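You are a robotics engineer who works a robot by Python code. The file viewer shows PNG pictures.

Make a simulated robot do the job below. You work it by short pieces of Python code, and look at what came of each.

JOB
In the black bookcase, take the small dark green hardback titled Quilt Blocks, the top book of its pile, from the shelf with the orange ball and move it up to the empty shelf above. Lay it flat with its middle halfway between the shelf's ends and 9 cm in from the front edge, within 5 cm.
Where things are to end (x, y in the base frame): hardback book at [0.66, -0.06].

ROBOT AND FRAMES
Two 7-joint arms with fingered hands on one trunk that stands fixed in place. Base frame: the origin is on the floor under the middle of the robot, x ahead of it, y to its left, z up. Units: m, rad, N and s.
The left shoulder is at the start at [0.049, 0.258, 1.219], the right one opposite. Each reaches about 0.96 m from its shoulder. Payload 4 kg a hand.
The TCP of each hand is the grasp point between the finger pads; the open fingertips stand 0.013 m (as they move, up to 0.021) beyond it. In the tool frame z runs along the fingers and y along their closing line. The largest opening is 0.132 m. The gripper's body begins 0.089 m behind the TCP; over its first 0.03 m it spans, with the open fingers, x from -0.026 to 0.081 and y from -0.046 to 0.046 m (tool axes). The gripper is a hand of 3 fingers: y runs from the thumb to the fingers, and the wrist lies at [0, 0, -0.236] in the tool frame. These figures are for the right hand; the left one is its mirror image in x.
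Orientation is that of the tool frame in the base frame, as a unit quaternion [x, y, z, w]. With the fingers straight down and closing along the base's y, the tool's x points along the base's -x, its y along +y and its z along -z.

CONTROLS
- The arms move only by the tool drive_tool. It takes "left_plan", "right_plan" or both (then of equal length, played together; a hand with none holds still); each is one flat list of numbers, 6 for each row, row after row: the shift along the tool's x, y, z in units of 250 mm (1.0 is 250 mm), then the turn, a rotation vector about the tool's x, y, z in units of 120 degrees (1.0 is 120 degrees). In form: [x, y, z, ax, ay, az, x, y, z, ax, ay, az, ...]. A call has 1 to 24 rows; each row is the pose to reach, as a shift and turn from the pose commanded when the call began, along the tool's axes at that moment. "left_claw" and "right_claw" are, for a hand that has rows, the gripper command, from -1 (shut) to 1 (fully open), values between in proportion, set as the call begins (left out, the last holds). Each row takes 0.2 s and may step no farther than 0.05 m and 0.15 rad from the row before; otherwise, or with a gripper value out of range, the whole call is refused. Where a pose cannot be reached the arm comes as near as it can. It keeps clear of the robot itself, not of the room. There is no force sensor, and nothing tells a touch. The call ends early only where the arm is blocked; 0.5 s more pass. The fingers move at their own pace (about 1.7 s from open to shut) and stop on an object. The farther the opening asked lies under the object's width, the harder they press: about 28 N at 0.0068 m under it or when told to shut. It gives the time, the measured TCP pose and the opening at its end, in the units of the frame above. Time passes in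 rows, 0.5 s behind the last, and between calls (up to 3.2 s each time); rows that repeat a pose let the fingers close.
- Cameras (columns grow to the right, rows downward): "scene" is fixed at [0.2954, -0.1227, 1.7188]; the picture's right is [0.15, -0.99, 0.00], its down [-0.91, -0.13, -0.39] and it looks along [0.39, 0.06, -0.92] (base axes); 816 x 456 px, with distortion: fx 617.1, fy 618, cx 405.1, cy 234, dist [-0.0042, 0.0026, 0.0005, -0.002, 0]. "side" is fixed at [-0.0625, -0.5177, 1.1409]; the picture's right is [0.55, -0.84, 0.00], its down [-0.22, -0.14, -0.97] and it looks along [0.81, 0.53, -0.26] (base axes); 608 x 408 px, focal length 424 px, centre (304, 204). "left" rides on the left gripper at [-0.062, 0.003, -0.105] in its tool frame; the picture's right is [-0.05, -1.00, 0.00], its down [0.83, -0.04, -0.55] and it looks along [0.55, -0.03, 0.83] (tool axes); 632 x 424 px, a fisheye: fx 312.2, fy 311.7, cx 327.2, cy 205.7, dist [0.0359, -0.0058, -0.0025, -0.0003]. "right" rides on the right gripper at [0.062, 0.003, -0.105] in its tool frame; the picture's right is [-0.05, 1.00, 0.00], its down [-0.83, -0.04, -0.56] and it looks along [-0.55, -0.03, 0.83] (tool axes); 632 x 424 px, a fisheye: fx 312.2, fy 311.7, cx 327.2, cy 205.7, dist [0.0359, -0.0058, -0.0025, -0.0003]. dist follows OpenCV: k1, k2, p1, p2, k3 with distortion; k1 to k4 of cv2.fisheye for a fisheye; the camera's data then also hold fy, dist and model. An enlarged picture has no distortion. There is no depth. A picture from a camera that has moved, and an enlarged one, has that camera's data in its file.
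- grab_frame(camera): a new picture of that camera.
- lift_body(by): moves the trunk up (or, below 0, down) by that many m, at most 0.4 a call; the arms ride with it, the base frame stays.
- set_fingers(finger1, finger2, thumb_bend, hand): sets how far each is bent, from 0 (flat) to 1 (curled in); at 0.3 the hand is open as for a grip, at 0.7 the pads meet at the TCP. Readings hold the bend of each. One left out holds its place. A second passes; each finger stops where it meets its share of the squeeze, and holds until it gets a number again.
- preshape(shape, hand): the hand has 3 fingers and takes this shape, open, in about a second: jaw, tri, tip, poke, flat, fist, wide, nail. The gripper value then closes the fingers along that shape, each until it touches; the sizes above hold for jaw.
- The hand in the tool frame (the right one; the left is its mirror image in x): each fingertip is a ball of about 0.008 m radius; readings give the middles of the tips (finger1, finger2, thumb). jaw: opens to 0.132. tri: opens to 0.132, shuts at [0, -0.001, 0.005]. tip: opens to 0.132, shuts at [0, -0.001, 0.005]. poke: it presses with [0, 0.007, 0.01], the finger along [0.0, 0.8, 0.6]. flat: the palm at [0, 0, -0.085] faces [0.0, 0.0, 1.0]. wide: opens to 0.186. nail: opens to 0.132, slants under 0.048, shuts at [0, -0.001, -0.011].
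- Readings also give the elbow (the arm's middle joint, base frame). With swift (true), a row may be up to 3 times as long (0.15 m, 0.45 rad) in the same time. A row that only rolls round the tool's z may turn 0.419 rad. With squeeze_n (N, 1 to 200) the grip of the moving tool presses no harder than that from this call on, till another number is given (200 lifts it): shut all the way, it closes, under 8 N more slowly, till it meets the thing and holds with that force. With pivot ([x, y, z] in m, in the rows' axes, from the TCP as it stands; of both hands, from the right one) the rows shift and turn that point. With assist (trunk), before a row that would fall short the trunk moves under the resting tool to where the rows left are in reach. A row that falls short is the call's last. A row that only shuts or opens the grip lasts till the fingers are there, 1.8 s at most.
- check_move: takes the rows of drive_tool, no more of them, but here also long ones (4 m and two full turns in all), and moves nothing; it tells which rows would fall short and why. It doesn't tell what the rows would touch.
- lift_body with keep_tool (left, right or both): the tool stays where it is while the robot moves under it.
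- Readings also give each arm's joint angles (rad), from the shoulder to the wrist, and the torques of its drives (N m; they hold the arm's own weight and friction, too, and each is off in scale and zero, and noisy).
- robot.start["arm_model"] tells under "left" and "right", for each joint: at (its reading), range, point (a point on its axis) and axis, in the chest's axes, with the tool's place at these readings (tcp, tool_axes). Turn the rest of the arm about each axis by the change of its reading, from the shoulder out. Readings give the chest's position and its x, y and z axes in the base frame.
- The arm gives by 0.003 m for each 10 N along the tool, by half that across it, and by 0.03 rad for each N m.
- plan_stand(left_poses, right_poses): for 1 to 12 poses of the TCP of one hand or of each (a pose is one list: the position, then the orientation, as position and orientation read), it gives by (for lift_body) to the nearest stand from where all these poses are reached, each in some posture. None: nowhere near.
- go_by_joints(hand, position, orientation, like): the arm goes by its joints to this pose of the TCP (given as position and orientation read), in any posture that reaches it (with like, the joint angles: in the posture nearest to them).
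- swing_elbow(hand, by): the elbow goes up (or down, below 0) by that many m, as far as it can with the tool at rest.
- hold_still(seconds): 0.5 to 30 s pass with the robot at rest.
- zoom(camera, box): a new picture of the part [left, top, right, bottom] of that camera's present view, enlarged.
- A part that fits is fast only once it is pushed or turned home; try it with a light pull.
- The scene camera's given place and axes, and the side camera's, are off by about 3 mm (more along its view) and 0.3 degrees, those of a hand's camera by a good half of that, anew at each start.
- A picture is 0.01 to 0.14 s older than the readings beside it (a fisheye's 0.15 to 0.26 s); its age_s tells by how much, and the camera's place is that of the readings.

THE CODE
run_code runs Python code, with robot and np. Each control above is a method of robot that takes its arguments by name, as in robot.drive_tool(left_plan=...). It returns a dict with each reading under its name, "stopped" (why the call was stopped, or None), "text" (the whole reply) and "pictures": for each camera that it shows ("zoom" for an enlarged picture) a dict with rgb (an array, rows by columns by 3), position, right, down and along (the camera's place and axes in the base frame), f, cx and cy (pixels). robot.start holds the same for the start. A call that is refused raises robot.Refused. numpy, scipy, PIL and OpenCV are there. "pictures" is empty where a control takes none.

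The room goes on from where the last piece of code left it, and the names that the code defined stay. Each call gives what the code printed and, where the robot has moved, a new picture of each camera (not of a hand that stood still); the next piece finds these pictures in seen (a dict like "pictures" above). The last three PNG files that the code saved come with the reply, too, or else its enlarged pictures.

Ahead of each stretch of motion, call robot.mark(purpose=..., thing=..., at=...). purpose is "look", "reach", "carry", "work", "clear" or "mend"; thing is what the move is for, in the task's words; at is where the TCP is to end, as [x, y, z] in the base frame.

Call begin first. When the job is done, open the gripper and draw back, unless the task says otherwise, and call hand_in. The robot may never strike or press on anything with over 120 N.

Request:
begin()

```text
The code runs in /workdir/runs/start0.
time: 0.0
left_position: [0.482, 0.0899, 1.2106]
left_orientation: [0.001, 1.0, 0.0, 0.0]
left_finger_gap: 0.132
left_shape: jaw
left_bend: [0.3, 0.3, 0.3]
left_fingertips: [[-0.0123, 0.0747, 0.0048], [0.0117, 0.0742, 0.0046], [-0.0001, -0.0746, 0.004]]
left_joint angles: [1.873, 0.524, -1.222, 1.541, -1.41, 2.011, -0.487]
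left_joint torques: [19.06, -0.73, 10.21, -1.37, 0.72, -0.06, -0.06]
left_elbow: [0.3484, 0.4031, 1.2859]
right_position: [0.466, -0.3244, 1.1792]
right_orientation: [0.0, 1.0, 0.001, -0.001]
right_finger_gap: 0.1322
right_shape: jaw
right_bend: [0.3, 0.3, 0.3]
right_fingertips: [[0.012, 0.0737, 0.0048], [-0.013, 0.0736, 0.0055], [0.0002, -0.0757, 0.0039]]
right_joint angles: [-0.077, 2.379, 0.257, 1.789, -0.798, 1.403, 1.911]
right_joint torques: [9.72, 6.73, 8.33, -5.6, 0.54, 0.12, 0.12]
right_elbow: [0.1285, -0.4884, 1.4605]
trunk travel left (down, up): [-0.25, 0.212]
chest position: [0.0132, -0.0012, 1.2227]
chest axes: [[0.9929, -0.0001, -0.1194], [0.0002, 1.0, 0.0008], [0.1194, -0.0008, 0.9929]]
at 0 s; pictures: scene, right, left, side
```

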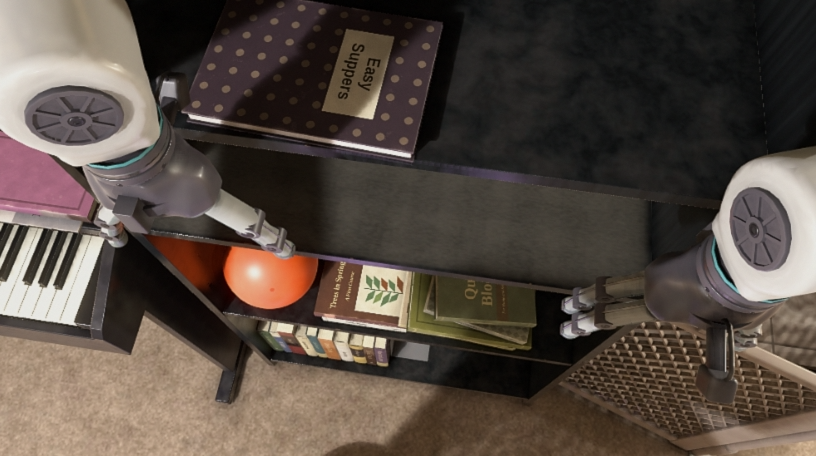

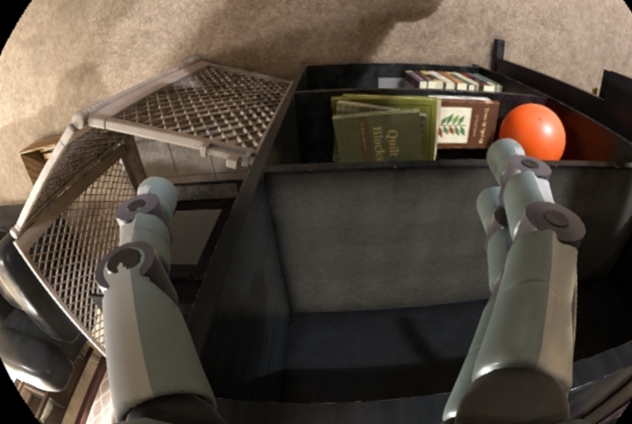

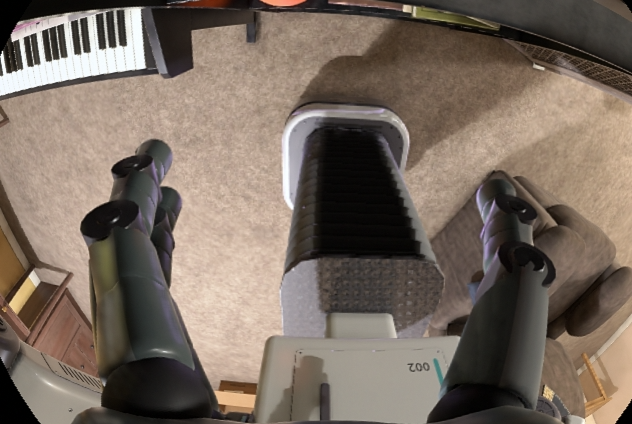

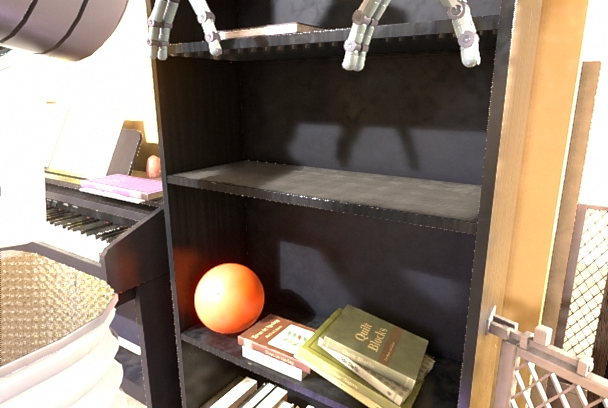

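```python
import pickle, json
print(robot.start.keys())
print(robot.start['arm_model'])
for k,p in robot.start['pictures'].items():
    print(k,{a:(b if a!='rgb' else b.shape) for a,b in p.items()})
z1=robot.zoom(camera='side',box=[280,285,450,408])
z2=robot.zoom(camera='scene',box=[390,250,560,370])
z3=robot.zoom(camera='right',box=[310,75,460,175])
```

```text
dict_keys(['stopped', 'text', 'time', 'left_position', 'left_orientation', 'left_finger_gap', 'left_shape', 'left_bend', 'left_fingertips', 'left_joint angles', 'left_joint torques', 'left_elbow', 'right_position', 'right_orientation', 'right_finger_gap', 'right_shape', 'right_bend', 'right_fingertips', 'right_joint angles', 'right_joint torques', 'right_elbow', 'trunk travel left (down, up)', 'chest position', 'chest axes', 'pictures', 'arm_model'])
{'left': {'at': [1.87221, 0.52325, -1.22138, 1.54182, -1.40935, 2.01114, -0.4873], 'range': [[-1.15192, 2.96706], [-0.40143, 2.56563], [-2.56563, 2.56563], [0.03491, 2.51327], [-2.86234, 2.86234], [-2.00713, 2.00713], [-3.00197, 3.00197]], 'point': [[0.0355, 0.1856, 0.0004], [0.0355, 0.2592, 0.0003], [0.1197, 0.3101, 0.0268], [0.327, 0.4033, 0.1033], [0.3966, 0.3246, 0.1677], [0.4329, 0.0918, 0.2811], [0.4396, 0.0918, 0.2265]], 'axis': [[-0.0001, -1.0, 0.0008], [-0.3003, 0.0008, 0.9538], [-0.8262, -0.4999, -0.2597], [0.4453, -0.2973, -0.8446], [-0.3687, 0.7987, -0.4755], [0.8769, 0.4686, 0.1071], [-0.1218, 0.0011, 0.9926]], 'slides': [False, False, False, False, False, False, False], 'tcp': [0.4617, 0.0916, 0.0466], 'tool_axes': [[-0.9926, -0.0004, -0.1218], [-0.0002, 1.0, -0.0011], [0.1218, -0.0011, -0.9926]]}, 'right': {'at': [-0.07662, 2.37819, 0.25726, 1.78826, -0.79709, 1.40255, 1.91079], 'range': [[-1.15192, 2.96706], [-0.40143, 2.56563], [-2.56563, 2.56563],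 [0.03491, 2.51327], [-2.86234, 2.86234], [-2.00713, 2.00713], [-3.00197, 3.00197]], 'point': [[0.0355, -0.1837, 0.0007], [0.0354, -0.2572, 0.0007], [0.0408, -0.3276, 0.0742], [0.0841, -0.486, 0.2489], [0.2048, -0.4669, 0.2655], [0.422, -0.3223, 0.2493], [0.4287, -0.3223, 0.1947]], 'axis': [[-0.0001, -1.0, 0.0008], [-0.9973, 0.0002, 0.073], [0.0527, -0.6909, 0.7211], [-0.205, 0.6992, 0.6849], [0.943, 0.3286, -0.0533], [-0.3308, 0.9428, -0.0412], [0.1218, -0.0007, -0.9926]], 'slides': [False, False, False, False, False, False, False], 'tcp': [0.4508, -0.3225, 0.0147], 'tool_axes': [[-0.9926, 0.0001, -0.1218], [0.0002, 1.0, -0.0007], [0.1218, -0.0007, -0.9926]]}}
scene {'position': array([ 0.2954, -0.1227,  1.7188]), 'right': array([ 0.1451, -0.9894,  0.    ]), 'down': array([-0.9101, -0.1334, -0.3922]), 'along': array([ 0.3881,  0.0569, -0.9199]), 'f': 617.1, 'cx': 405.1, 'cy': 234.0, 'fy': 618.0, 'dist': array([-0.0042,  0.0026,  0.0005, -0.002 ,  0.    ]), 'model': 'radial', 'age_s': 0.056, 'rgb': (456, 816, 3)}
right {'position': array([ 0.406 , -0.3206,  1.2844]), 'right': array([0.052 , 0.9986, 0.0012]), 'down': array([ 0.8323, -0.0441,  0.5525]), 'along': array([ 0.5519, -0.0277, -0.8334]), 'f': 312.2, 'cx': 327.2, 'cy': 205.7, 'fy': 311.7, 'dist': array([ 0.0359, -0.0058, -0.0025, -0.0003]), 'model': 'fisheye', 'age_s': 0.197, 'rgb': (424, 632, 3)}
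left {'position': array([0.5443, 0.0924, 1.3155]), 'right': array([ 0.0513, -0.9986, -0.0016]), 'down': array([-0.8303, -0.0435,  0.5557]), 'along': array([-0.5551, -0.0272, -0.8314]), 'f': 312.2, 'cx': 327.2, 'cy': 205.7, 'fy': 311.7, 'dist': array([ 0.0359, -0.0058, -0.0025, -0.0003]), 'model': 'fisheye', 'age_s': 0.196, 'rgb': (424, 632, 3)}
side {'position': array([-0.0625, -0.5177,  1.1409]), 'right': array([ 0.5462, -0.8377,  0.    ]), 'down': array([-0.2176, -0.1419, -0.9657]), 'along': array([ 0.8089,  0.5275, -0.2598]), 'f': 423.5, 'cx': 304.0, 'cy': 204.0, 'age_s': 0.093, 'rgb': (408, 608, 3)}
at 0 s; pictures: 002_zoom.png, 003_zoom.png, 004_zoom.png
```

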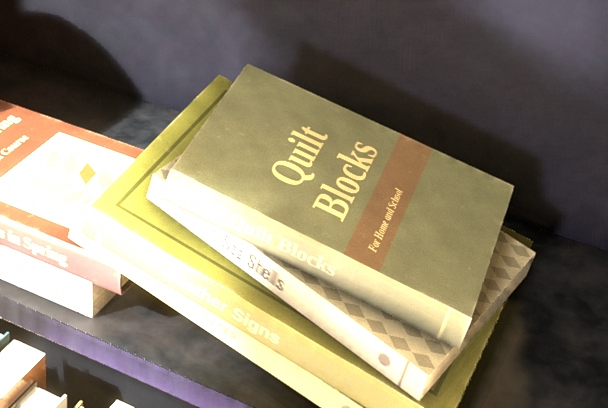

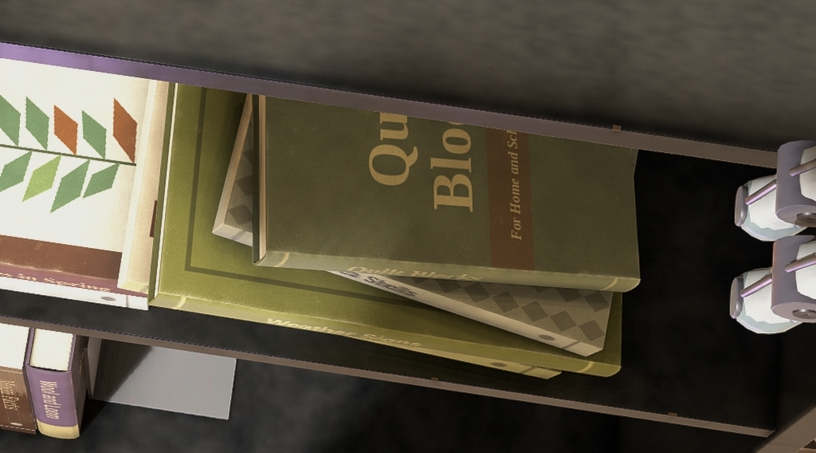

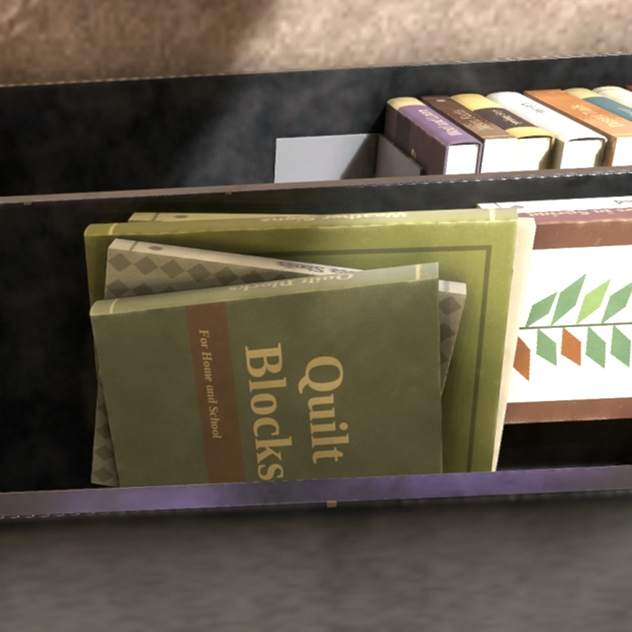

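```python
import cv2
from PIL import Image
from scipy.spatial.transform import Rotation as Rot
np.set_printoptions(precision=4,suppress=True)
def ray(p,u,v):
    f=p['f']; fy=p.get('fy',f); m=p.get('model')
    if m=='fisheye':
        K=np.array([[f,0,p['cx']],[0,fy,p['cy']],[0,0,1.]])
        x,y=cv2.fisheye.undistortPoints(np.array([[[u,v]]],float),K,np.array(p['dist'],float))[0,0]
    elif m=='radial':
        K=np.array([[f,0,p['cx']],[0,fy,p['cy']],[0,0,1.]])
        x,y=cv2.undistortPoints(np.array([[[u,v]]],float),K,np.array(p['dist'],float))[0,0]
    else:
        x=(u-p['cx'])/f; y=(v-p['cy'])/fy
    d=np.array(p['along'])+x*np.array(p['right'])+y*np.array(p['down'])
    return np.array(p['position']),d/np.linalg.norm(d)
def proj(p,X):
    X=np.atleast_2d(np.array(X,float))-np.array(p['position'])
    C=np.stack([X@p['right'],X@p['down'],X@p['along']],1)
    f=p['f']; fy=p.get('fy',f); m=p.get('model')
    K=np.array([[f,0,p['cx']],[0,fy,p['cy']],[0,0,1.]])
    if m=='fisheye':
        r=np.hypot(C[:,0],C[:,1]); th=np.arctan2(r,C[:,2]); k=p['dist']
        td=th*(1+k[0]*th**2+k[1]*th**4+k[2]*th**6+k[3]*th**8)
        return np.stack([p['cx']+f*td*C[:,0]/r,p['cy']+fy*td*C[:,1]/r],1)
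    D=np.array(p['dist'],float) if m=='radial' else np.zeros(5)
    return cv2.projectPoints(C,np.zeros(3),np.zeros(3),K,D)[0][:,0]
def tri(*obs):
    A=np.zeros((3,3));b=np.zeros(3);R=[]
    for p,u,v in obs:
        o,d=ray(p,u,v);M=np.eye(3)-np.outer(d,d);A+=M;b+=M@o;R.append((o,M))
    X=np.linalg.solve(A,b)
    return X,[round(float(np.linalg.norm(M@(X-o))),4) for o,M in R]
def onz(p,u,v,z):
    o,d=ray(p,u,v);return o+d*(z-o[2])/d[2]
Z1=z1['pictures']['zoom'];Z2=z2['pictures']['zoom'];Z3=z3['pictures']['zoom']
for Z in (Z1,Z2,Z3): print({a:(b if a!='rgb' else b.shape) for a,b in Z.items()})
# top-cover corners
print('spine left', tri((Z1,171,169),(Z2,263,251),(Z3,438,278)))
print('spine right', tri((Z1,471,318),(Z2,640,279),(Z3,91,316)))
print('Q', tri((Z1,290,170),(Z2,388,164),(Z3,324,375)))
print('shell book front right', tri((Z1,432,371),(Z2,603,349),(Z3,109,251)))
print('green book front left', tri((Z1,79,220),(Z2,158,293),(Z3,517,220)))
S=robot.start['pictures']
a=robot.zoom(camera='side',box=[150,130,330,250])
b=robot.zoom(camera='side',box=[380,150,530,250])
c=robot.zoom(camera='side',box=[330,310,500,408])
```

```text
{'position': array([-0.0625, -0.5177,  1.1409]), 'right': array([ 0.5462, -0.8377,  0.    ]), 'down': array([-0.2176, -0.1419, -0.9657]), 'along': array([ 0.8089,  0.5275, -0.2598]), 'f': 1404.8, 'cx': 101.7, 'cy': -268.7, 'age_s': 0.093, 'rgb': (408, 608, 3)}
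{'position': array([ 0.2954, -0.1227,  1.7188]), 'right': array([ 0.1451, -0.9894,  0.    ]), 'down': array([-0.9101, -0.1334, -0.3922]), 'along': array([ 0.3881,  0.0569, -0.9199]), 'f': 2327.8, 'cx': 143.7, 'cy': -60.3, 'age_s': 0.056, 'rgb': (453, 816, 3)}
{'position': array([ 0.406 , -0.3206,  1.2844]), 'right': array([0.052 , 0.9986, 0.0012]), 'down': array([ 0.8323, -0.0441,  0.5525]), 'along': array([ 0.5519, -0.0277, -0.8334]), 'f': 1180.8, 'cx': 68.4, 'cy': 651.9, 'age_s': 0.197, 'rgb': (632, 632, 3)}
spine left (array([ 0.5948, -0.1366,  0.66  ]), [0.0025, 0.0017, 0.001])
spine right (array([ 0.6197, -0.3193,  0.6149]), [0.002, 0.0009, 0.0013])
Q (array([ 0.649 , -0.1907,  0.6492]), [0.0027, 0.0016, 0.0012])
shell book front right (array([ 0.5886, -0.3077,  0.5958]), [0.0033, 0.0021, 0.0017])
green book front left (array([ 0.5771, -0.0855,  0.6169]), [0.002, 0.0028, 0.0022])
at 0 s; pictures: 005_zoom.png, 006_zoom.png, 007_zoom.png
```

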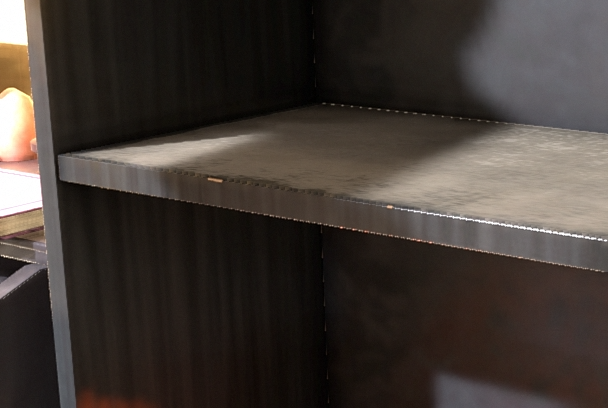

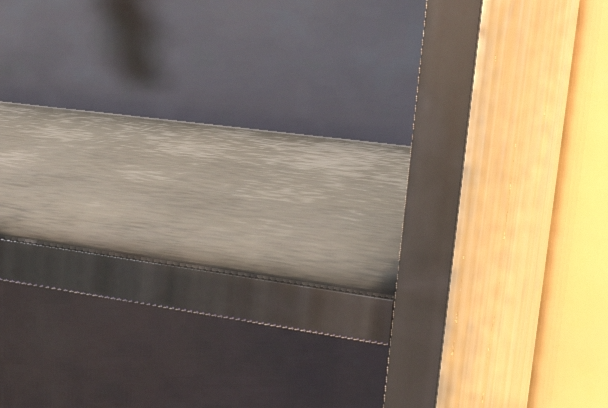

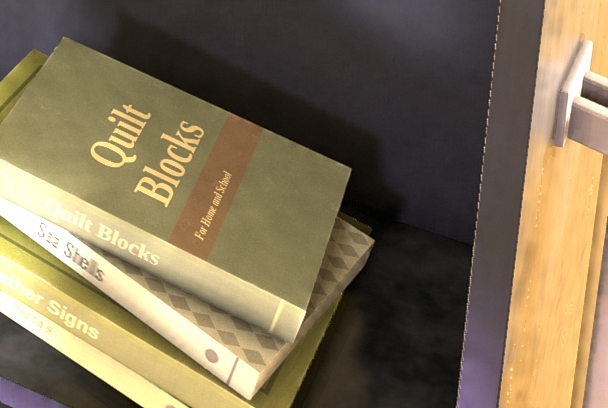

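```python
ZA,ZB,ZC=[x['pictures']['zoom'] for x in (a,b,c)]
def zz(cam,box): return robot.zoom(camera=cam,box=box)['pictures']['zoom']
D1=zz('side',[285,300,375,380])
D2=zz('side',[360,330,450,408])
D3=zz('side',[225,305,345,395])
```

```text
at 0 s; pictures: 008_zoom.png, 009_zoom.png, 010_zoom.png
```

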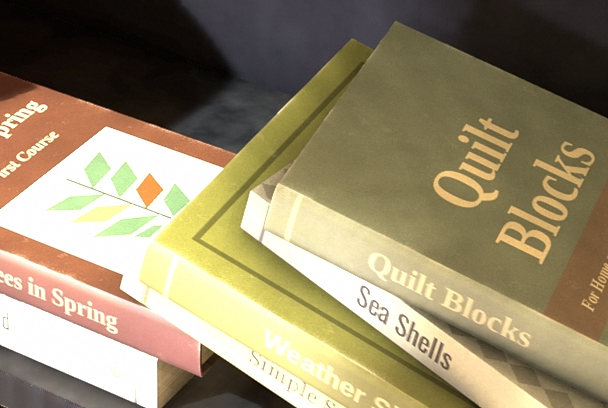

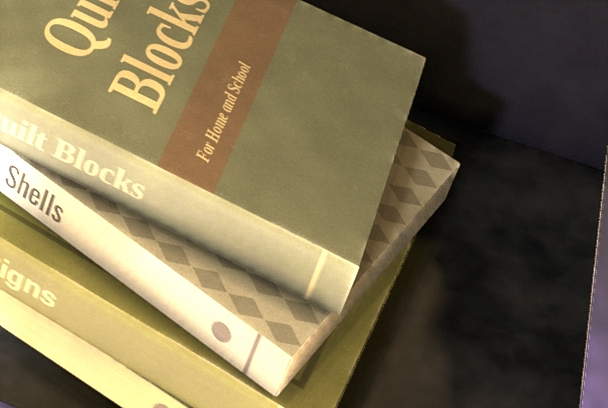

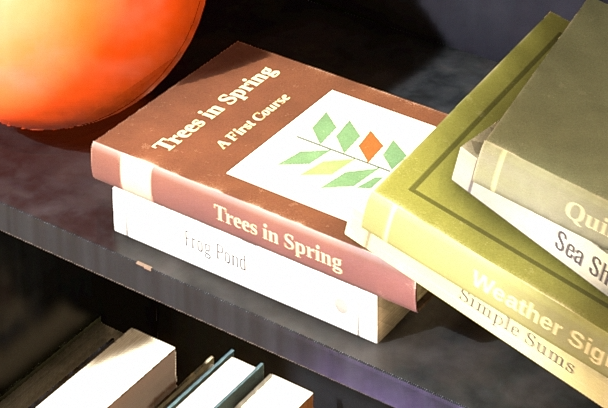

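```python
E1=zz('scene',[390,262,490,342])
E2=zz('scene',[470,280,570,360])
E3=zz('right',[320,85,400,165])
```

```text
at 0 s; pictures: 011_zoom.png, 012_zoom.png, 013_zoom.png
```

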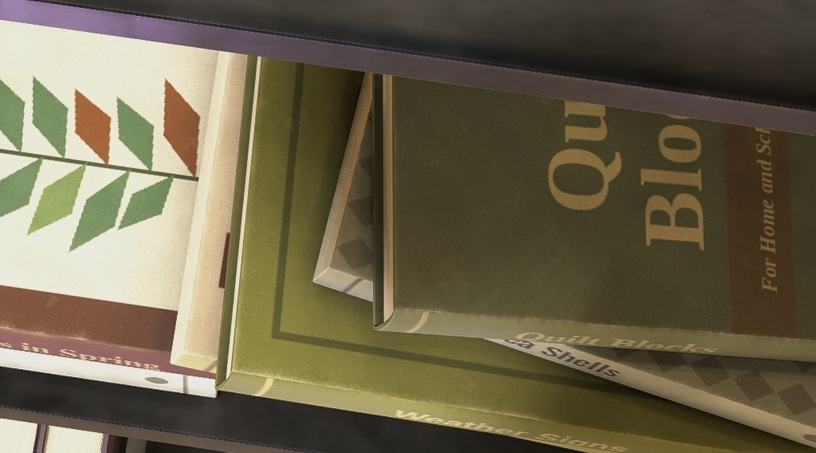

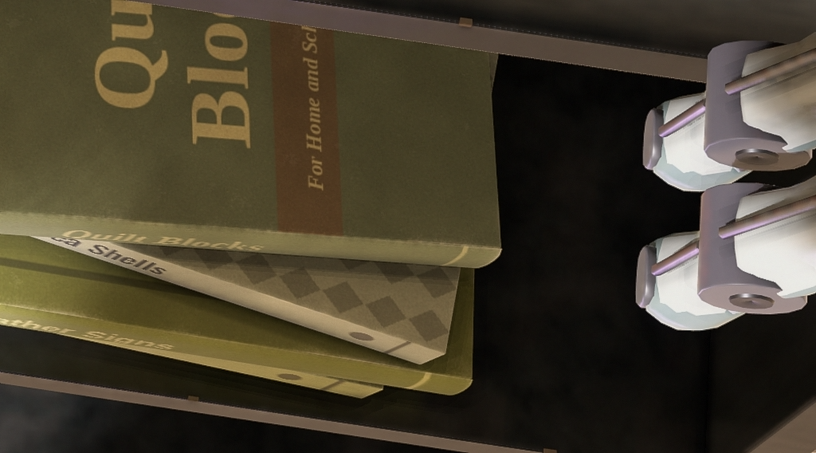

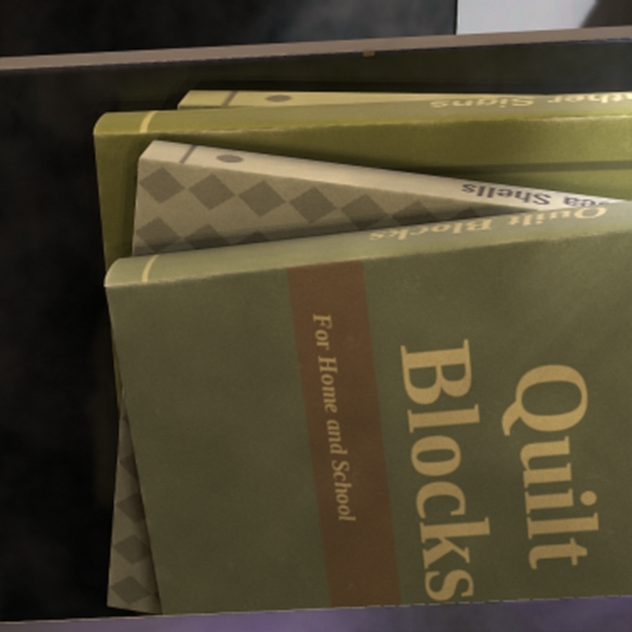

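```python
# features on the cover
f1=tri((D2,158,169),(E2,277,233),(E3,362,260)); print('band front-left',f1)
f2=tri((D2,214,193),(E2,343,237),(E3,288,268)); print('band front-right',f2)
f3=tri((D2,358,268),(E2,500,250),(E3,106,287)); print('spine right top',f3)
f4=tri((D1,279,184),(E1,394,308),(Z3,438,278)); print('spine left top',f4)
f5=tri((D1,265,229),(E1,375,328)); print('spine left bottom',f5)
f6=tri((D2,202,160),(E2,316,190),(E3,322,314)); print('F',f6)
f7=tri((D2,152,113),(E2,249,148),(E3,403,346)); print('B bottom-left',f7)
f8=tri((Z1,397,190),(E2,315,5),(E3,342,500)); print('?',f8)
# Sea shells
print('SS front left top',tri((D1,251,191),(E1,329,264),(Z3,466,295)))
print('SS front right top',tri((D2,293,356),(E2,444,354),(E3,141,160)))
print('SS front right bottom',tri((D2,277,397),(E2,424,364),(E3,151,141)))
print('SS back right top',tri((D2,461,163),(E3,108,607)))
print('WS fr top', tri((E2,472,379),(E3,95,131)))
# shelf
sc,si,ri=S['scene'],S['side'],S['right']
print('upper shelf chip',tri((E2,466,22),(Z3,331,504)))
print('upper shelf front right corner',tri((ZB,393,298),(ri,266,172),(sc,644,300)))
print('ball',tri((si,229,298),(sc,270,271),(ri,532,137)))
```

```text
band front-left (array([ 0.6099, -0.2451,  0.632 ]), [0.0025, 0.0013, 0.0017])
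band front-right (array([ 0.6124, -0.2664,  0.6287]), [0.0024, 0.001, 0.0017])
spine right top (array([ 0.6197, -0.3193,  0.6141]), [0.002, 0.0012, 0.0012])
spine left top (array([ 0.5948, -0.1373,  0.6603]), [0.0023, 0.0009, 0.0017])
spine left bottom (array([ 0.5936, -0.133 ,  0.6386]), [0.0013, 0.0013])
F (array([ 0.6259, -0.2563,  0.6306]), [0.0021, 0.0009, 0.0015])
B bottom-left (array([ 0.6345, -0.2327,  0.6371]), [0.0015, 0.0006, 0.0013])
? (array([ 0.684 , -0.2495,  0.6369]), [0.001, 0.0012, 0.0019])
SS front left top (array([ 0.6111, -0.1151,  0.6408]), [0.002, 0.0004, 0.0017])
SS front right top (array([ 0.5886, -0.3073,  0.5931]), [0.0026, 0.0014, 0.0014])
SS front right bottom (array([ 0.5883, -0.3035,  0.5744]), [0.0019, 0.0005, 0.0013])
SS back right top (array([ 0.7382, -0.3235,  0.5885]), [0.0017, 0.0017])
WS fr top (array([ 0.585 , -0.3193,  0.5732]), [0.0006, 0.0006])
upper shelf chip (array([ 0.5726, -0.2474,  0.955 ]), [0.001, 0.001])
upper shelf front right corner (array([ 0.5749, -0.4021,  0.9492]), [0.0045, 0.0016, 0.0059])
ball (array([0.6527, 0.1818, 0.6292]), [0.004, 0.0085, 0.0061])
at 0 s; pictures: none, as the robot has not moved
```

```python
pts=np.array([f1[0],f2[0],f3[0],f4[0],f6[0],f7[0],tri((Z1,290,170),(Z2,388,164),(Z3,324,375))[0],
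  tri((D2,244,64),(E3,347,520))[0], tri((D1,486,120),(E3,585,558))[0]])
print(pts)
A=np.c_[pts[:,0],pts[:,1],np.ones(len(pts))];co=np.linalg.lstsq(A,pts[:,2],rcond=None)[0];print(co,A@co-pts[:,2])
def onplane(p,u,v,n,X0):
    o,d=ray(p,u,v);return o+d*((X0-o)@n)/(d@n)
n=np.array([0,-0.25,1.]);n/=np.linalg.norm(n)
X0=(f3[0]+f4[0])/2
for nm,(p,u,v) in dict(FL=(D1,279,184),FR=(D2,358,268),BL=(D1,396,21),BR=(D2,426,58)).items():
    print(nm,onplane(p,u,v,n,X0))
# shelves
for u,v in [(170,175),(478,222),(245,160),(480,184)]:
    print('side upper',onz(si,u,v,0.955))
print(onz(ZA,59,154,0.955),onz(ZA,322,103,0.955),onz(ZB,393,298,0.955),onz(ZB,410,146,0.955))
for u,v in [(266,173),(450,169),(600,167),(291,313),(440,302)]:
    print('right upper',onz(ri,u,v,0.955))
def onx(p,u,v,x):
    o,d=ray(p,u,v);return o+d*(x-o[0])/d[0]
print('front edge', onx(ZA,59,154,.572),onx(ZA,59,180,.572),onx(ZB,393,298,.572),onx(ZB,388,345,.572))
print('lower shelf',onx(D3,0,203,.572),onx(D3,145,262,.572),onx(D3,480,400,.572))
print('top shelf',onx(si,170,44,.572),onx(si,170,56,.572),onx(si,497,17,.572),onx(si,497,37,.572))
print('lower chip',tri((E2,193,398),(E3,369,54)))
```

```text
[[ 0.6099 -0.2451  0.632 ]
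 [ 0.6124 -0.2664  0.6287]
 [ 0.6197 -0.3193  0.6141]
 [ 0.5948 -0.1373  0.6603]
 [ 0.6259 -0.2563  0.6306]
 [ 0.6345 -0.2327  0.6371]
 [ 0.649  -0.1907  0.6492]
 [ 0.6913 -0.2477  0.6325]
 [ 0.7008 -0.1777  0.649 ]]
[-0.0037  0.2542  0.698 ] [ 0.0014 -0.0007  0.0005  0.0005 -0.0001 -0.0006 -0.0021 -0.0001  0.0012]
FL [ 0.5967 -0.1389  0.6596]
FR [ 0.621 -0.321  0.614]
BL [ 0.7327 -0.1204  0.6642]
BR [ 0.7576 -0.3027  0.6186]
side upper [0.5624 0.2524 0.955 ]
side upper [ 0.5703 -0.4081  0.955 ]
side upper [0.8181 0.2505 0.955 ]
side upper [ 0.8455 -0.3562  0.955 ]
[0.5577 0.2554 0.955 ] [0.8174 0.2486 0.955 ] [ 0.5634 -0.4081  0.955 ] [ 0.8299 -0.3615  0.955 ]
right upper [ 0.5732 -0.4024  0.955 ]
right upper [ 0.5778 -0.1775  0.955 ]
right upper [0.5756 0.0847 0.955 ]
right upper [ 0.8434 -0.4056  0.955 ]
right upper [ 0.8359 -0.1457  0.955 ]
front edge [0.572  0.2732 0.9507] [0.572  0.2755 0.9322] [ 0.572  -0.4066  0.9525] [ 0.572  -0.4067  0.9345]
lower shelf [0.572  0.1431 0.5377] [0.572  0.0431 0.5408] [ 0.572  -0.152   0.5459]
top shelf [0.572  0.2298 1.2337] [0.572  0.2327 1.2101] [ 0.572  -0.4031  1.2325] [ 0.572  -0.4058  1.208 ]
lower chip (array([ 0.5738, -0.2317,  0.5393]), [0.0001, 0.0001])
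at 0 s; pictures: none, as the robot has not moved
```

```python
H1=zz('side',[330,0,500,80])
H2=zz('scene',[550,230,816,400])
H3=zz('scene',[60,120,320,290])
```

```text
at 0 s; pictures: 014_zoom.png, 015_zoom.png, 016_zoom.png
```

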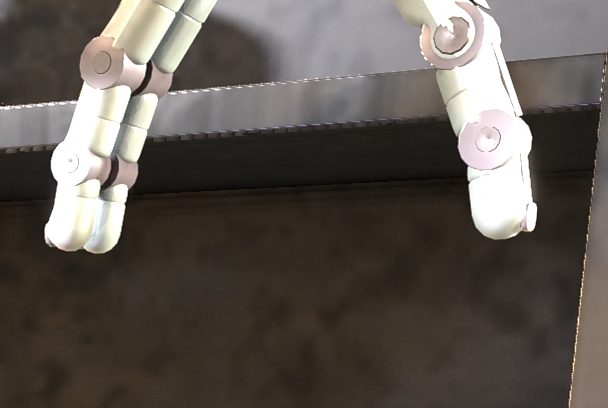

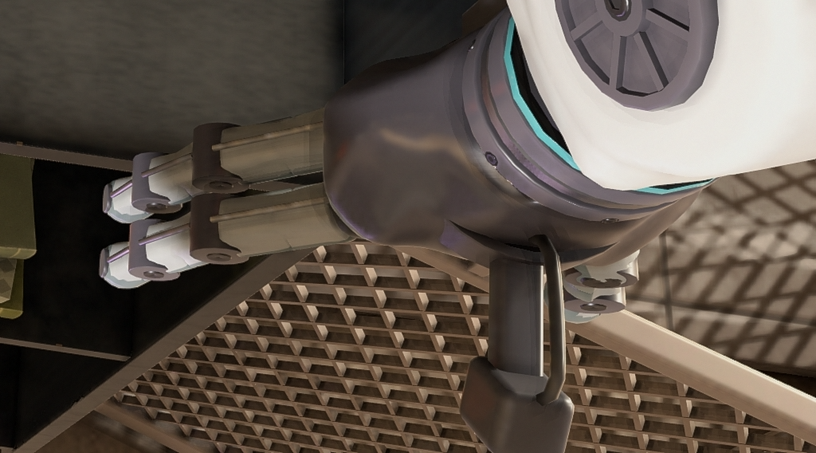

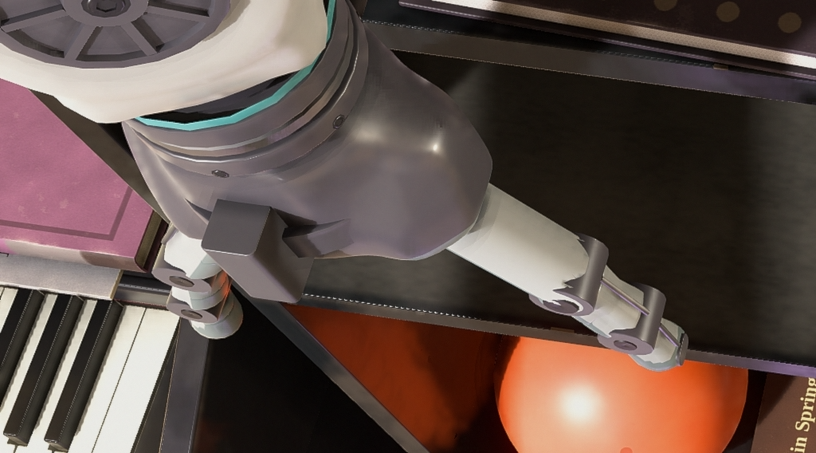

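```python
R0=Rot.from_quat(robot.start['right_orientation']).as_matrix();P0=np.array(robot.start['right_position'])
def totool(X,R=R0,P=P0): return R.T@(np.array(X)-P)
for nm,u,v,x in [('pip',102,62,0.466-0.022),('dip',68,162,0.466-0.022),('tip',68,228,0.466-0.012),('tpip',452,37,0.456),('tdip',490,140,0.456),('ttip',497,213,0.466)]:
    print(nm,totool(onx(H1,u,v,x)))
print(totool(tri((H1,102,62),(H2,222,256))[0]),totool(tri((H1,68,162),(H2,152,274))[0]))
AM=robot.start['arm_model']['right']
def fk(q,chestp,chestA,AM=AM):
    pts=[np.array(p,float) for p in AM['point']];ax=[np.array(a,float) for a in AM['axis']]
    tcp=np.array(AM['tcp'],float);T=np.array(AM['tool_axes'],float).T
    for i in range(7):
        Rm=Rot.from_rotvec(ax[i]/np.linalg.norm(ax[i])*(q[i]-AM['at'][i])).as_matrix();o=pts[i].copy()
        for j in range(i+1,7):
            pts[j]=o+Rm@(pts[j]-o);ax[j]=Rm@ax[j]
        tcp=o+Rm@(tcp-o);T=Rm@T
    C=np.array(chestA).T;cp=np.array(chestp)
    return cp+C@tcp,C@T,[cp+C@p for p in pts]
cp,cA=robot.start['chest position'],robot.start['chest axes']
t,T,pts=fk(robot.start['right_joint angles'],cp,cA);print(t,T,np.array(pts),sep='\n')
def Rhand(pitch,yaw=0,roll=0,up=True):
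    # z forward, pitched down by pitch; fingers (tool y) up or down; roll about base x (slope), yaw about z
    z=np.array([1,0,0.]);y=np.array([0,0,1.]) if up else np.array([0,0,-1.]);x=np.cross(y,z)
    M=np.stack([x,y,z],1)
    return (Rot.from_euler('x',roll,degrees=True)*Rot.from_euler('z',yaw,degrees=True)*Rot.from_euler('y',pitch,degrees=True)).as_matrix()@M
from scipy.optimize import least_squares
lo,hi=np.array(AM['range']).T
def ik(P,R,q0,w=0.02,cp=cp,cA=cA):
    def res(q):
        t,T,_=fk(q,cp,cA)
        return np.r_[(t-P)*10,Rot.from_matrix(T@R.T).as_rotvec()*3,w*(q-q0)]
    s=least_squares(res,np.clip(q0,lo+1e-3,hi-1e-3),bounds=(lo,hi))
    t,T,pts=fk(s.x,cp,cA)
    return s.x,np.linalg.norm(t-P),np.linalg.norm(Rot.from_matrix(T@R.T).as_rotvec()),pts
q0=np.array(robot.start['right_joint angles'])
from scipy.spatial.transform import Slerp
def follow(way,q,P=P0,R=R0,n=8):
    for (P1,R1) in way:
        sl=Slerp([0,1],Rot.from_matrix([R,R1]))
        for s in np.linspace(0,1,n+1)[1:]:
            q,e,er,pts=ik(P+(np.array(P1)-P)*s,sl(s).as_matrix(),q)
        P,R=np.array(P1),R1
        print(P,'q',q.round(2),'err',round(e,4),round(er,3),'elbow',pts[3].round(3),'wrist',pts[5].round(3))
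    return q
for up in (True,False):
    print('up',up)
    follow([([.48,-.27,.8],Rhand(50,7,14,up)),([.755,-.25,.63],Rhand(50,7,14,up)),([.69,-.25,.63],Rhand(50,7,14,up)),([.57,-.23,.625],Rhand(0,7,14,up)),([.43,-.23,.68],Rhand(0,7,0,up)),([.43,-.1,1.0],Rhand(0,0,0,up)),([.55,-.06,.965],Rhand(0,0,0,up))],q0)
```

```text
pip [ 0.0221  0.0573 -0.0477]
dip [ 0.022   0.0693 -0.016 ]
tip [0.012  0.0737 0.0055]
tpip [ 0.0101 -0.0567 -0.0471]
tdip [ 0.01   -0.071  -0.0164]
ttip [-0.     -0.0729  0.0046]
[ 0.0203  0.0581 -0.048 ] [ 0.0197  0.0708 -0.0162]
[ 0.4622 -0.3239  1.1828]
[[-1.0001 -0.0001  0.0012]
 [-0.0001  1.     -0.0018]
 [-0.0012 -0.0018 -1.0001]]
[[ 0.0485 -0.1849  1.219 ]
 [ 0.0484 -0.2584  1.219 ]
 [ 0.0625 -0.3288  1.2913]
 [ 0.1265 -0.4872  1.4595]
 [ 0.2483 -0.4681  1.4615]
 [ 0.4619 -0.3234  1.4192]
 [ 0.462  -0.3235  1.3641]]
up True
[ 0.48 -0.27  0.8 ] q [-0.97  2.33 -0.01  2.09 -0.68 -0.6   2.95] err 0.0 0.0 elbow [ 0.269 -0.506  1.299] wrist [ 0.329 -0.332  0.971]
[ 0.755 -0.25   0.63 ] q [-1.15  2.57  0.25  1.55 -0.45 -0.19  3.  ] err 0.1834 0.127 elbow [ 0.333 -0.437  1.276] wrist [ 0.523 -0.32   0.972]
[ 0.69 -0.25  0.63] q [-1.15  2.57  0.2   1.63 -0.46 -0.26  3.  ] err 0.153 0.136 elbow [ 0.333 -0.438  1.276] wrist [ 0.49  -0.315  0.956]
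[ 0.57  -0.23   0.625] q [-1.15  2.57  0.04  1.97 -0.59 -1.12  3.  ] err 0.2025 0.488 elbow [ 0.33  -0.442  1.274] wrist [ 0.348 -0.307  0.924]
[ 0.43 -0.23  0.68] q [-1.15  2.29 -0.11  2.09 -1.   -1.25  2.82] err 0.1652 0.406 elbow [ 0.269 -0.516  1.255] wrist [ 0.235 -0.361  0.916]
[ 0.43 -0.1   1.  ] q [-1.15  2.57  0.35  2.51 -0.46 -1.83  2.41] err 0.0514 0.128 elbow [ 0.335 -0.434  1.278] wrist [ 0.219 -0.161  1.045]
[ 0.55  -0.06   0.965] q [-1.15  2.57  0.5   2.27 -0.34 -1.51  2.41] err 0.0679 0.176 elbow [ 0.336 -0.431  1.28 ] wrist [ 0.321 -0.142  1.038]
up False
[ 0.48 -0.27  0.8 ] q [-1.15  1.97  0.62  2.16 -2.86  0.52  1.77] err 0.0004 0.002 elbow [ 0.197 -0.565  1.239] wrist [ 0.33  -0.332  0.972]
[ 0.755 -0.25   0.63 ] q [-1.15  2.57  0.46  1.54 -2.86  0.13  2.25] err 0.1815 0.045 elbow [ 0.336 -0.432  1.279] wrist [ 0.52  -0.353  0.959]
[ 0.69 -0.25  0.63] q [-1.15  2.57  0.44  1.62 -2.86  0.18  2.26] err 0.15 0.089 elbow [ 0.336 -0.432  1.279] wrist [ 0.494 -0.343  0.947]
[ 0.57  -0.23   0.625] q [-1.15  2.57  0.56  1.97 -2.86  0.93  2.42] err 0.184 0.733 elbow [ 0.337 -0.429  1.281] wrist [ 0.399 -0.246  0.957]
[ 0.43 -0.23  0.68] q [-1.15  2.57  0.58  2.28 -2.86  1.29  2.27] err 0.1553 0.706 elbow [ 0.337 -0.429  1.282] wrist [ 0.29  -0.213  0.975]
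[ 0.43 -0.1   1.  ] q [-1.15  2.57  1.11  2.51 -2.86  1.78  2.03] err 0.0611 0.251 elbow [ 0.339 -0.42   1.295] wrist [ 0.244 -0.111  1.099]
[ 0.55  -0.06   0.965] q [-1.15  2.57  1.09  2.29 -2.86  1.5   1.97] err 0.0678 0.294 elbow [ 0.339 -0.42   1.295] wrist [ 0.326 -0.102  1.091]
at 0 s; pictures: none, as the robot has not moved
```

```python
rng=np.random.default_rng(0)
def sols(P,R,N=40,cp=cp,cA=cA):
    out=[]
    for i in range(N):
        qq=lo+(hi-lo)*rng.random(7)
        q,e,er,pts=ik(np.array(P),R,qq,w=0.002,cp=cp,cA=cA)
        if e<1e-3 and er<0.01: out.append((q,pts))
    out.sort(key=lambda s:(round(s[0][5]/10+0.5),s[1][3][2]))
    return out
for up in (True,False):
  for nm,P,R in [('hook',[.755,-.25,.63],Rhand(50,7,14,up)),('pinch',[.57,-.23,.625],Rhand(0,7,14,up))]:
    print(up,nm)
    for q,pts in sols(P,R,24): print(q.round(2),pts[3].round(3),round(min((q-lo).min(),(hi-q).min()),2))
```

```text
True hook
[ 0.67  0.16 -0.41  0.8   0.63 -0.56 -0.03] [ 0.251 -0.301  0.948] 0.57
[ 0.68  0.01 -0.05  0.77  0.45 -0.64 -0.26] [ 0.256 -0.26   0.948] 0.41
[ 0.72  0.29 -0.74  0.83  0.76 -0.47  0.18] [ 0.256 -0.335  0.959] 0.69
[ 0.78 -0.17  0.48  0.7   0.17 -0.7  -0.56] [ 0.278 -0.214  0.97 ] 0.23
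[ 0.81 -0.2   0.6   0.68  0.1  -0.7  -0.62] [ 0.284 -0.208  0.977] 0.2
[ 0.81  0.39 -1.08  0.85  0.85 -0.36  0.42] [ 0.268 -0.361  0.979] 0.79
[ 1.04  0.46 -1.74  0.83  0.75 -0.11  1.07] [ 0.299 -0.38   1.022] 0.79
[ 1.13 -0.26  1.57  0.55 -0.48 -0.63 -1.03] [ 0.333 -0.203  1.04 ] 0.15
[ 1.3  -0.13  2.33  0.47 -1.05 -0.5  -1.22] [ 0.355 -0.237  1.071] 0.24
[ 0.71  0.01  0.43  0.54 -2.59  0.62  2.3 ] [ 0.261 -0.277  0.953] 0.27
[ 0.75 -0.11  0.82  0.6  -2.86  0.67  2.15] [ 0.266 -0.245  0.957] 0.0
[ 1.08  0.44 -1.92  0.73  0.29  0.02  1.67] [ 0.305 -0.377  1.027] 0.64
True pinch
[ 0.22  0.36 -0.62  0.82 -2.47 -0.84 -3.  ] [ 0.108 -0.361  0.899] 0.0
[ 0.22  0.36 -0.62  0.82 -2.47 -0.84 -3.  ] [ 0.108 -0.361  0.899] 0.0
[ 0.16 -0.28  0.42  0.81 -0.73  0.86  0.47] [ 0.09  -0.176  0.891] 0.12
[ 0.28 -0.4   0.85  0.76 -1.18  1.    0.56] [ 0.121 -0.148  0.905] 0.0
[ 0.28 -0.4   0.85  0.76 -1.18  1.    0.56] [ 0.121 -0.148  0.905] 0.0
[ 0.31  0.47 -1.1   1.16  1.38  0.93 -0.4 ] [ 0.124 -0.387  0.912] 0.87
[ 0.33  0.48 -1.12  1.16  1.4   0.95 -0.4 ] [ 0.128 -0.389  0.914] 0.88
[ 0.33  0.48 -1.13  1.16  1.4   0.95 -0.4 ] [ 0.128 -0.389  0.914] 0.88
[ 0.53  0.53 -1.48  1.17  1.68  1.11 -0.41] [ 0.175 -0.402  0.937] 0.89
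[ 0.64  0.52 -1.68  1.16  1.81  1.2  -0.39] [ 0.2   -0.401  0.949] 0.81
[ 0.78  0.48 -1.93  1.15  1.99  1.31 -0.34] [ 0.233 -0.39   0.964] 0.63
False hook
[ 0.67  0.09 -0.24  0.79  0.55 -0.6   3.  ] [ 0.252 -0.281  0.946] 0.0
[ 0.71  0.26 -0.67  0.83  0.73 -0.49 -3.  ] [ 0.254 -0.328  0.956] 0.0
[ 0.72  0.29 -0.74  0.83  0.76 -0.47 -2.96] [ 0.256 -0.335  0.959] 0.05
[ 0.81 -0.2   0.58  0.69  0.11 -0.7   2.53] [ 0.283 -0.209  0.976] 0.2
[ 0.88 -0.24  0.83  0.65 -0.03 -0.7   2.41] [ 0.297 -0.199  0.993] 0.16
[ 1.07  0.45 -1.88  0.78  0.52 -0.04 -1.74] [ 0.304 -0.379  1.027] 0.69
[ 1.08 -0.27  1.43  0.57 -0.39 -0.65  2.16] [ 0.327 -0.199  1.031] 0.14
[ 1.21 -0.21  1.89  0.52 -0.7  -0.58  2.02] [ 0.345 -0.215  1.056] 0.19
[ 1.29 -0.15  2.26  0.48 -0.99 -0.51  1.93] [ 0.354 -0.233  1.069] 0.26
[ 1.33 -0.08  2.57  0.46 -1.25 -0.45  1.88] [ 0.358 -0.249  1.076] 0.0
[ 1.36  0.2  -2.57  0.54 -2.6  -0.17  2.09] [ 0.359 -0.308  1.087] 0.0
[ 1.36  0.28 -2.35  0.73  2.86 -0.02  2.69] [ 0.356 -0.329  1.09 ] 0.0
[ 0.76  0.25 -0.45  0.46 -1.88  0.45 -0.65] [ 0.271 -0.33   0.97 ] 0.42
[ 0.79  0.29 -0.65  0.45 -1.7   0.41 -0.63] [ 0.275 -0.337  0.976] 0.42
[ 0.8   0.3  -0.69  0.45 -1.66  0.4  -0.63] [ 0.275 -0.339  0.977] 0.42
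[ 0.92  0.39 -1.36  0.48 -0.97  0.25 -0.7 ] [ 0.288 -0.358  0.998] 0.45
[ 0.98  0.41 -1.61  0.53 -0.64  0.19 -0.81] [ 0.294 -0.365  1.007] 0.49
[ 1.03 -0.29  1.79  0.73  2.86  0.69 -1.46] [ 0.309 -0.191  1.009] 0.0
[ 1.37  0.27 -2.4   0.79  2.59  0.04  3.  ] [ 0.357 -0.33   1.092] 0.0
False pinch
[ 0.05 -0.03  0.21  1.06  2.6  -0.69  0.68] [ 0.055 -0.256  0.878] 0.26
[ 0.05  0.04  0.11  1.02  2.78 -0.68  0.58] [ 0.058 -0.277  0.878] 0.08
[ 0.15 -0.34  0.72  1.16  1.87 -0.88  0.97] [ 0.084 -0.163  0.893] 0.06
[ 0.38  0.45 -1.09  0.76 -2.   -0.99  0.04] [ 0.146 -0.382  0.916] 0.73
[ 0.38  0.45 -1.09  0.76 -2.   -0.99  0.04] [ 0.146 -0.382  0.916] 0.73
[ 0.45  0.47 -1.29  0.75 -1.82 -1.05  0.02] [ 0.162 -0.386  0.924] 0.72
[ 0.55  0.48 -1.53  0.75 -1.61 -1.13  0.01] [ 0.182 -0.388  0.933] 0.71
[ 0.59  0.48 -1.63  0.75 -1.53 -1.16  0.01] [ 0.19  -0.388  0.937] 0.71
[ 0.59  0.48 -1.65  0.75 -1.52 -1.16  0.01] [ 0.191 -0.388  0.937] 0.71
[ 0.62  0.48 -1.73  0.75 -1.45 -1.19  0.01] [ 0.197 -0.387  0.941] 0.71
[ 0.71  0.46 -1.95  0.76 -1.27 -1.26  0.02] [ 0.215 -0.384  0.949] 0.62
[ 0.8   0.43 -2.19  0.77 -1.07 -1.33  0.05] [ 0.235 -0.376  0.959] 0.37
[ 0.81  0.42 -2.24  0.77 -1.03 -1.35  0.06] [ 0.239 -0.374  0.961] 0.32
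[ 0.92  0.34 -2.57  0.81 -0.75 -1.44  0.12] [ 0.265 -0.356  0.974] 0.0
[ 0.06 -0.01 -0.19  0.97  0.1   0.69 -3.  ] [ 0.059 -0.249  0.878] 0.0
[ 0.09 -0.16  0.11  0.87 -0.35  0.76 -2.8 ] [ 0.071 -0.207  0.883] 0.2
[ 0.09 -0.17  0.13  0.87 -0.37  0.77 -2.79] [ 0.072 -0.205  0.883] 0.21
[ 0.28 -0.4   0.85  0.76 -1.18  1.   -2.58] [ 0.122 -0.148  0.905] 0.0
[ 0.28 -0.4   0.85  0.76 -1.18  1.   -2.58] [ 0.122 -0.148  0.905] 0.0
[ 0.5   0.52 -1.44  1.17  1.64  1.09  2.73] [ 0.169 -0.402  0.934] 0.27
at 0 s; pictures: none, as the robot has not moved
```

```python
def Rside(pitch,yaw=0,roll=0,sgn=1,spin=0):
    z=np.array([1,0,0.]);y=np.array([0,sgn,0.]);x=np.cross(y,z)
    M=np.stack([x,y,z],1)
    return (Rot.from_euler('x',roll,degrees=True)*Rot.from_euler('z',yaw,degrees=True)*Rot.from_euler('y',pitch,degrees=True)).as_matrix()@M@Rot.from_euler('z',spin,degrees=True).as_matrix()
handpts=np.array([[.02,.082,.013],[-.02,.082,.013],[0,-.084,.013],[.081,.02,-.09],[.081,-.02,-.12],[-.04,.046,-.1],[-.04,-.046,-.1]])
def jpath(qa,qb,n=11,verbose=True):
    ta=fk(qa,cp,cA)[0];tb=fk(qb,cp,cA)[0];mx=0;md=0
    for s in np.linspace(0,1,n):
        t,T,pts=fk(qa+(qb-qa)*s,cp,cA)
        H=t+handpts@T.T
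        u=(tb-ta)/np.linalg.norm(tb-ta);d=np.linalg.norm((t-ta)-((t-ta)@u)*u)
        mx=max(mx,H[:,0].max());md=max(md,d)
        if verbose: print(round(s,1),t.round(3),'z',T[:,2].round(2),'maxx',H[:,0].max().round(3),'dev',round(d,3),'elbow',pts[3].round(2),'wrist',pts[5].round(2))
    return round(mx,3),round(md,3)
for nm,Rf in [('side+',lambda p:Rside(p,7,14,1)),('side-',lambda p:Rside(p,7,14,-1)),('up',lambda p:Rhand(p,7,14,True))]:
    print(nm)
    for q,pts in sols([.46,-.24,.74],Rf(55),30):
        if q[1]<1.5 and min((q-lo).min(),(hi-q).min())>0.15: print(q.round(2),pts[3].round(3),jpath(q0,q,21,False))
```

```text
side+
[-0.29  0.14 -0.11  2.18  0.27 -1.11 -1.47] [-0.054 -0.301  0.897] (np.float64(0.665), np.float64(0.195))
[-0.15  0.88 -0.54  2.17  0.21 -0.79 -0.67] [ 0.013 -0.51   0.991] (np.float64(0.633), np.float64(0.139))
[ 0.23  1.16 -1.04  2.14  0.06 -0.66 -0.2 ] [ 0.083 -0.56   1.063] (np.float64(0.599), np.float64(0.123))
[ 0.26  1.17 -1.07  2.14  0.05 -0.65 -0.18] [ 0.086 -0.561  1.066] (np.float64(0.598), np.float64(0.123))
[ 0.53  1.23 -1.38  2.12 -0.03 -0.62 -0.01] [ 0.112 -0.568  1.091] (np.float64(0.582), np.float64(0.124))
[ 1.05  1.24 -1.94  2.1  -0.15 -0.58  0.27] [ 0.152 -0.57   1.128] (np.float64(0.561), np.float64(0.132))
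[ 1.13  1.24 -2.03  2.1  -0.17 -0.58  0.31] [ 0.159 -0.57   1.134] (np.float64(0.56), np.float64(0.134))
[-0.27  0.28  0.13  2.02 -2.52  1.03  1.46] [-0.046 -0.357  0.907] (np.float64(0.506), np.float64(0.126))
[-0.22  0.68 -0.09  2.01 -2.46  0.86  1.83] [-0.009 -0.471  0.958] (np.float64(0.507), np.float64(0.144))
[ 0.59  1.23 -1.11  2.03 -2.58  0.6   2.64] [ 0.125 -0.569  1.1  ] (np.float64(0.515), np.float64(0.231))
side-
[-0.28  0.12 -0.1   2.18  0.27 -1.11  1.65] [-0.054 -0.295  0.896] (np.float64(0.657), np.float64(0.197))
[-0.29  0.22 -0.15  2.18  0.28 -1.07  1.76] [-0.054 -0.329  0.901] (np.float64(0.659), np.float64(0.188))
[-0.29  0.39 -0.23  2.18  0.29 -1.    1.92] [-0.047 -0.382  0.916] (np.float64(0.662), np.float64(0.174))
[-0.23  0.72 -0.41  2.17  0.26 -0.86  2.27] [-0.014 -0.472  0.96 ] (np.float64(0.66), np.float64(0.15))
[ 1.33  1.21 -2.25  2.09 -0.23 -0.57 -2.7 ] [ 0.177 -0.567  1.15 ] (np.float64(0.605), np.float64(0.137))
[-0.27  0.19  0.18  2.02 -2.54  1.07 -1.77] [-0.049 -0.329  0.9  ] (np.float64(0.556), np.float64(0.124))
[-0.27  0.27  0.14  2.02 -2.52  1.04 -1.7 ] [-0.047 -0.352  0.905] (np.float64(0.556), np.float64(0.126))
[-0.25  0.54 -0.    2.01 -2.47  0.92 -1.45] [-0.027 -0.433  0.936] (np.float64(0.557), np.float64(0.136))
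[-0.14  0.87 -0.24  2.01 -2.46  0.77 -1.11] [ 0.022 -0.514  0.994] (np.float64(0.56), np.float64(0.158))
[-0.1   0.93 -0.3   2.01 -2.46  0.75 -1.04] [ 0.033 -0.524  1.006] (np.float64(0.56), np.float64(0.164))
[ 0.17  1.13 -0.64  2.02 -2.51  0.66 -0.76] [ 0.082 -0.557  1.057] (np.float64(0.556), np.float64(0.195))
[ 0.43  1.2  -0.94  2.02 -2.56  0.62 -0.59] [ 0.112 -0.566  1.087] (np.float64(0.55), np.float64(0.219))
[ 1.15  1.23 -1.72  2.05 -2.69  0.57 -0.23] [ 0.169 -0.568  1.142] (np.float64(0.54), np.float64(0.261))
up
[-0.29  0.39 -0.23  2.18  0.29 -1.    0.35] [-0.047 -0.381  0.915] (np.float64(0.64), np.float64(0.174))
[-0.2   0.78 -0.46  2.17  0.24 -0.83  0.78] [-0.004 -0.487  0.972] (np.float64(0.637), np.float64(0.145))
[ 0.25  1.17 -1.06  2.14  0.05 -0.65  1.38] [ 0.084 -0.56   1.064] (np.float64(0.623), np.float64(0.123))
[ 0.28  1.18 -1.1   2.14  0.04 -0.65  1.41] [ 0.088 -0.562  1.068] (np.float64(0.622), np.float64(0.122))
[ 0.93  1.25 -1.81  2.11 -0.12 -0.59  1.77] [ 0.142 -0.571  1.119] (np.float64(0.609), np.float64(0.13))
[ 1.29  1.21 -2.2   2.09 -0.21 -0.57  1.98] [ 0.172 -0.568  1.146] (np.float64(0.604), np.float64(0.136))
[-0.25 -0.05  0.29  2.03 -2.61  1.16  2.73] [-0.046 -0.252  0.891] (np.float64(0.543), np.float64(0.119))
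[-0.17  0.81 -0.18  2.01 -2.46  0.8  -2.75] [ 0.01  -0.499  0.981] (np.float64(0.563), np.float64(0.152))
[-0.09  0.93 -0.31  2.01 -2.47  0.75 -2.61] [ 0.034 -0.525  1.007] (np.float64(0.564), np.float64(0.164))
[-0.08  0.95 -0.33  2.01 -2.47  0.74 -2.58] [ 0.038 -0.529  1.012] (np.float64(0.564), np.float64(0.167))
[ 1.02  1.24 -1.58  2.04 -2.66  0.58 -1.86] [ 0.159 -0.569  1.132] (np.float64(0.543), np.float64(0.255))
at 0 s; pictures: none, as the robot has not moved
```

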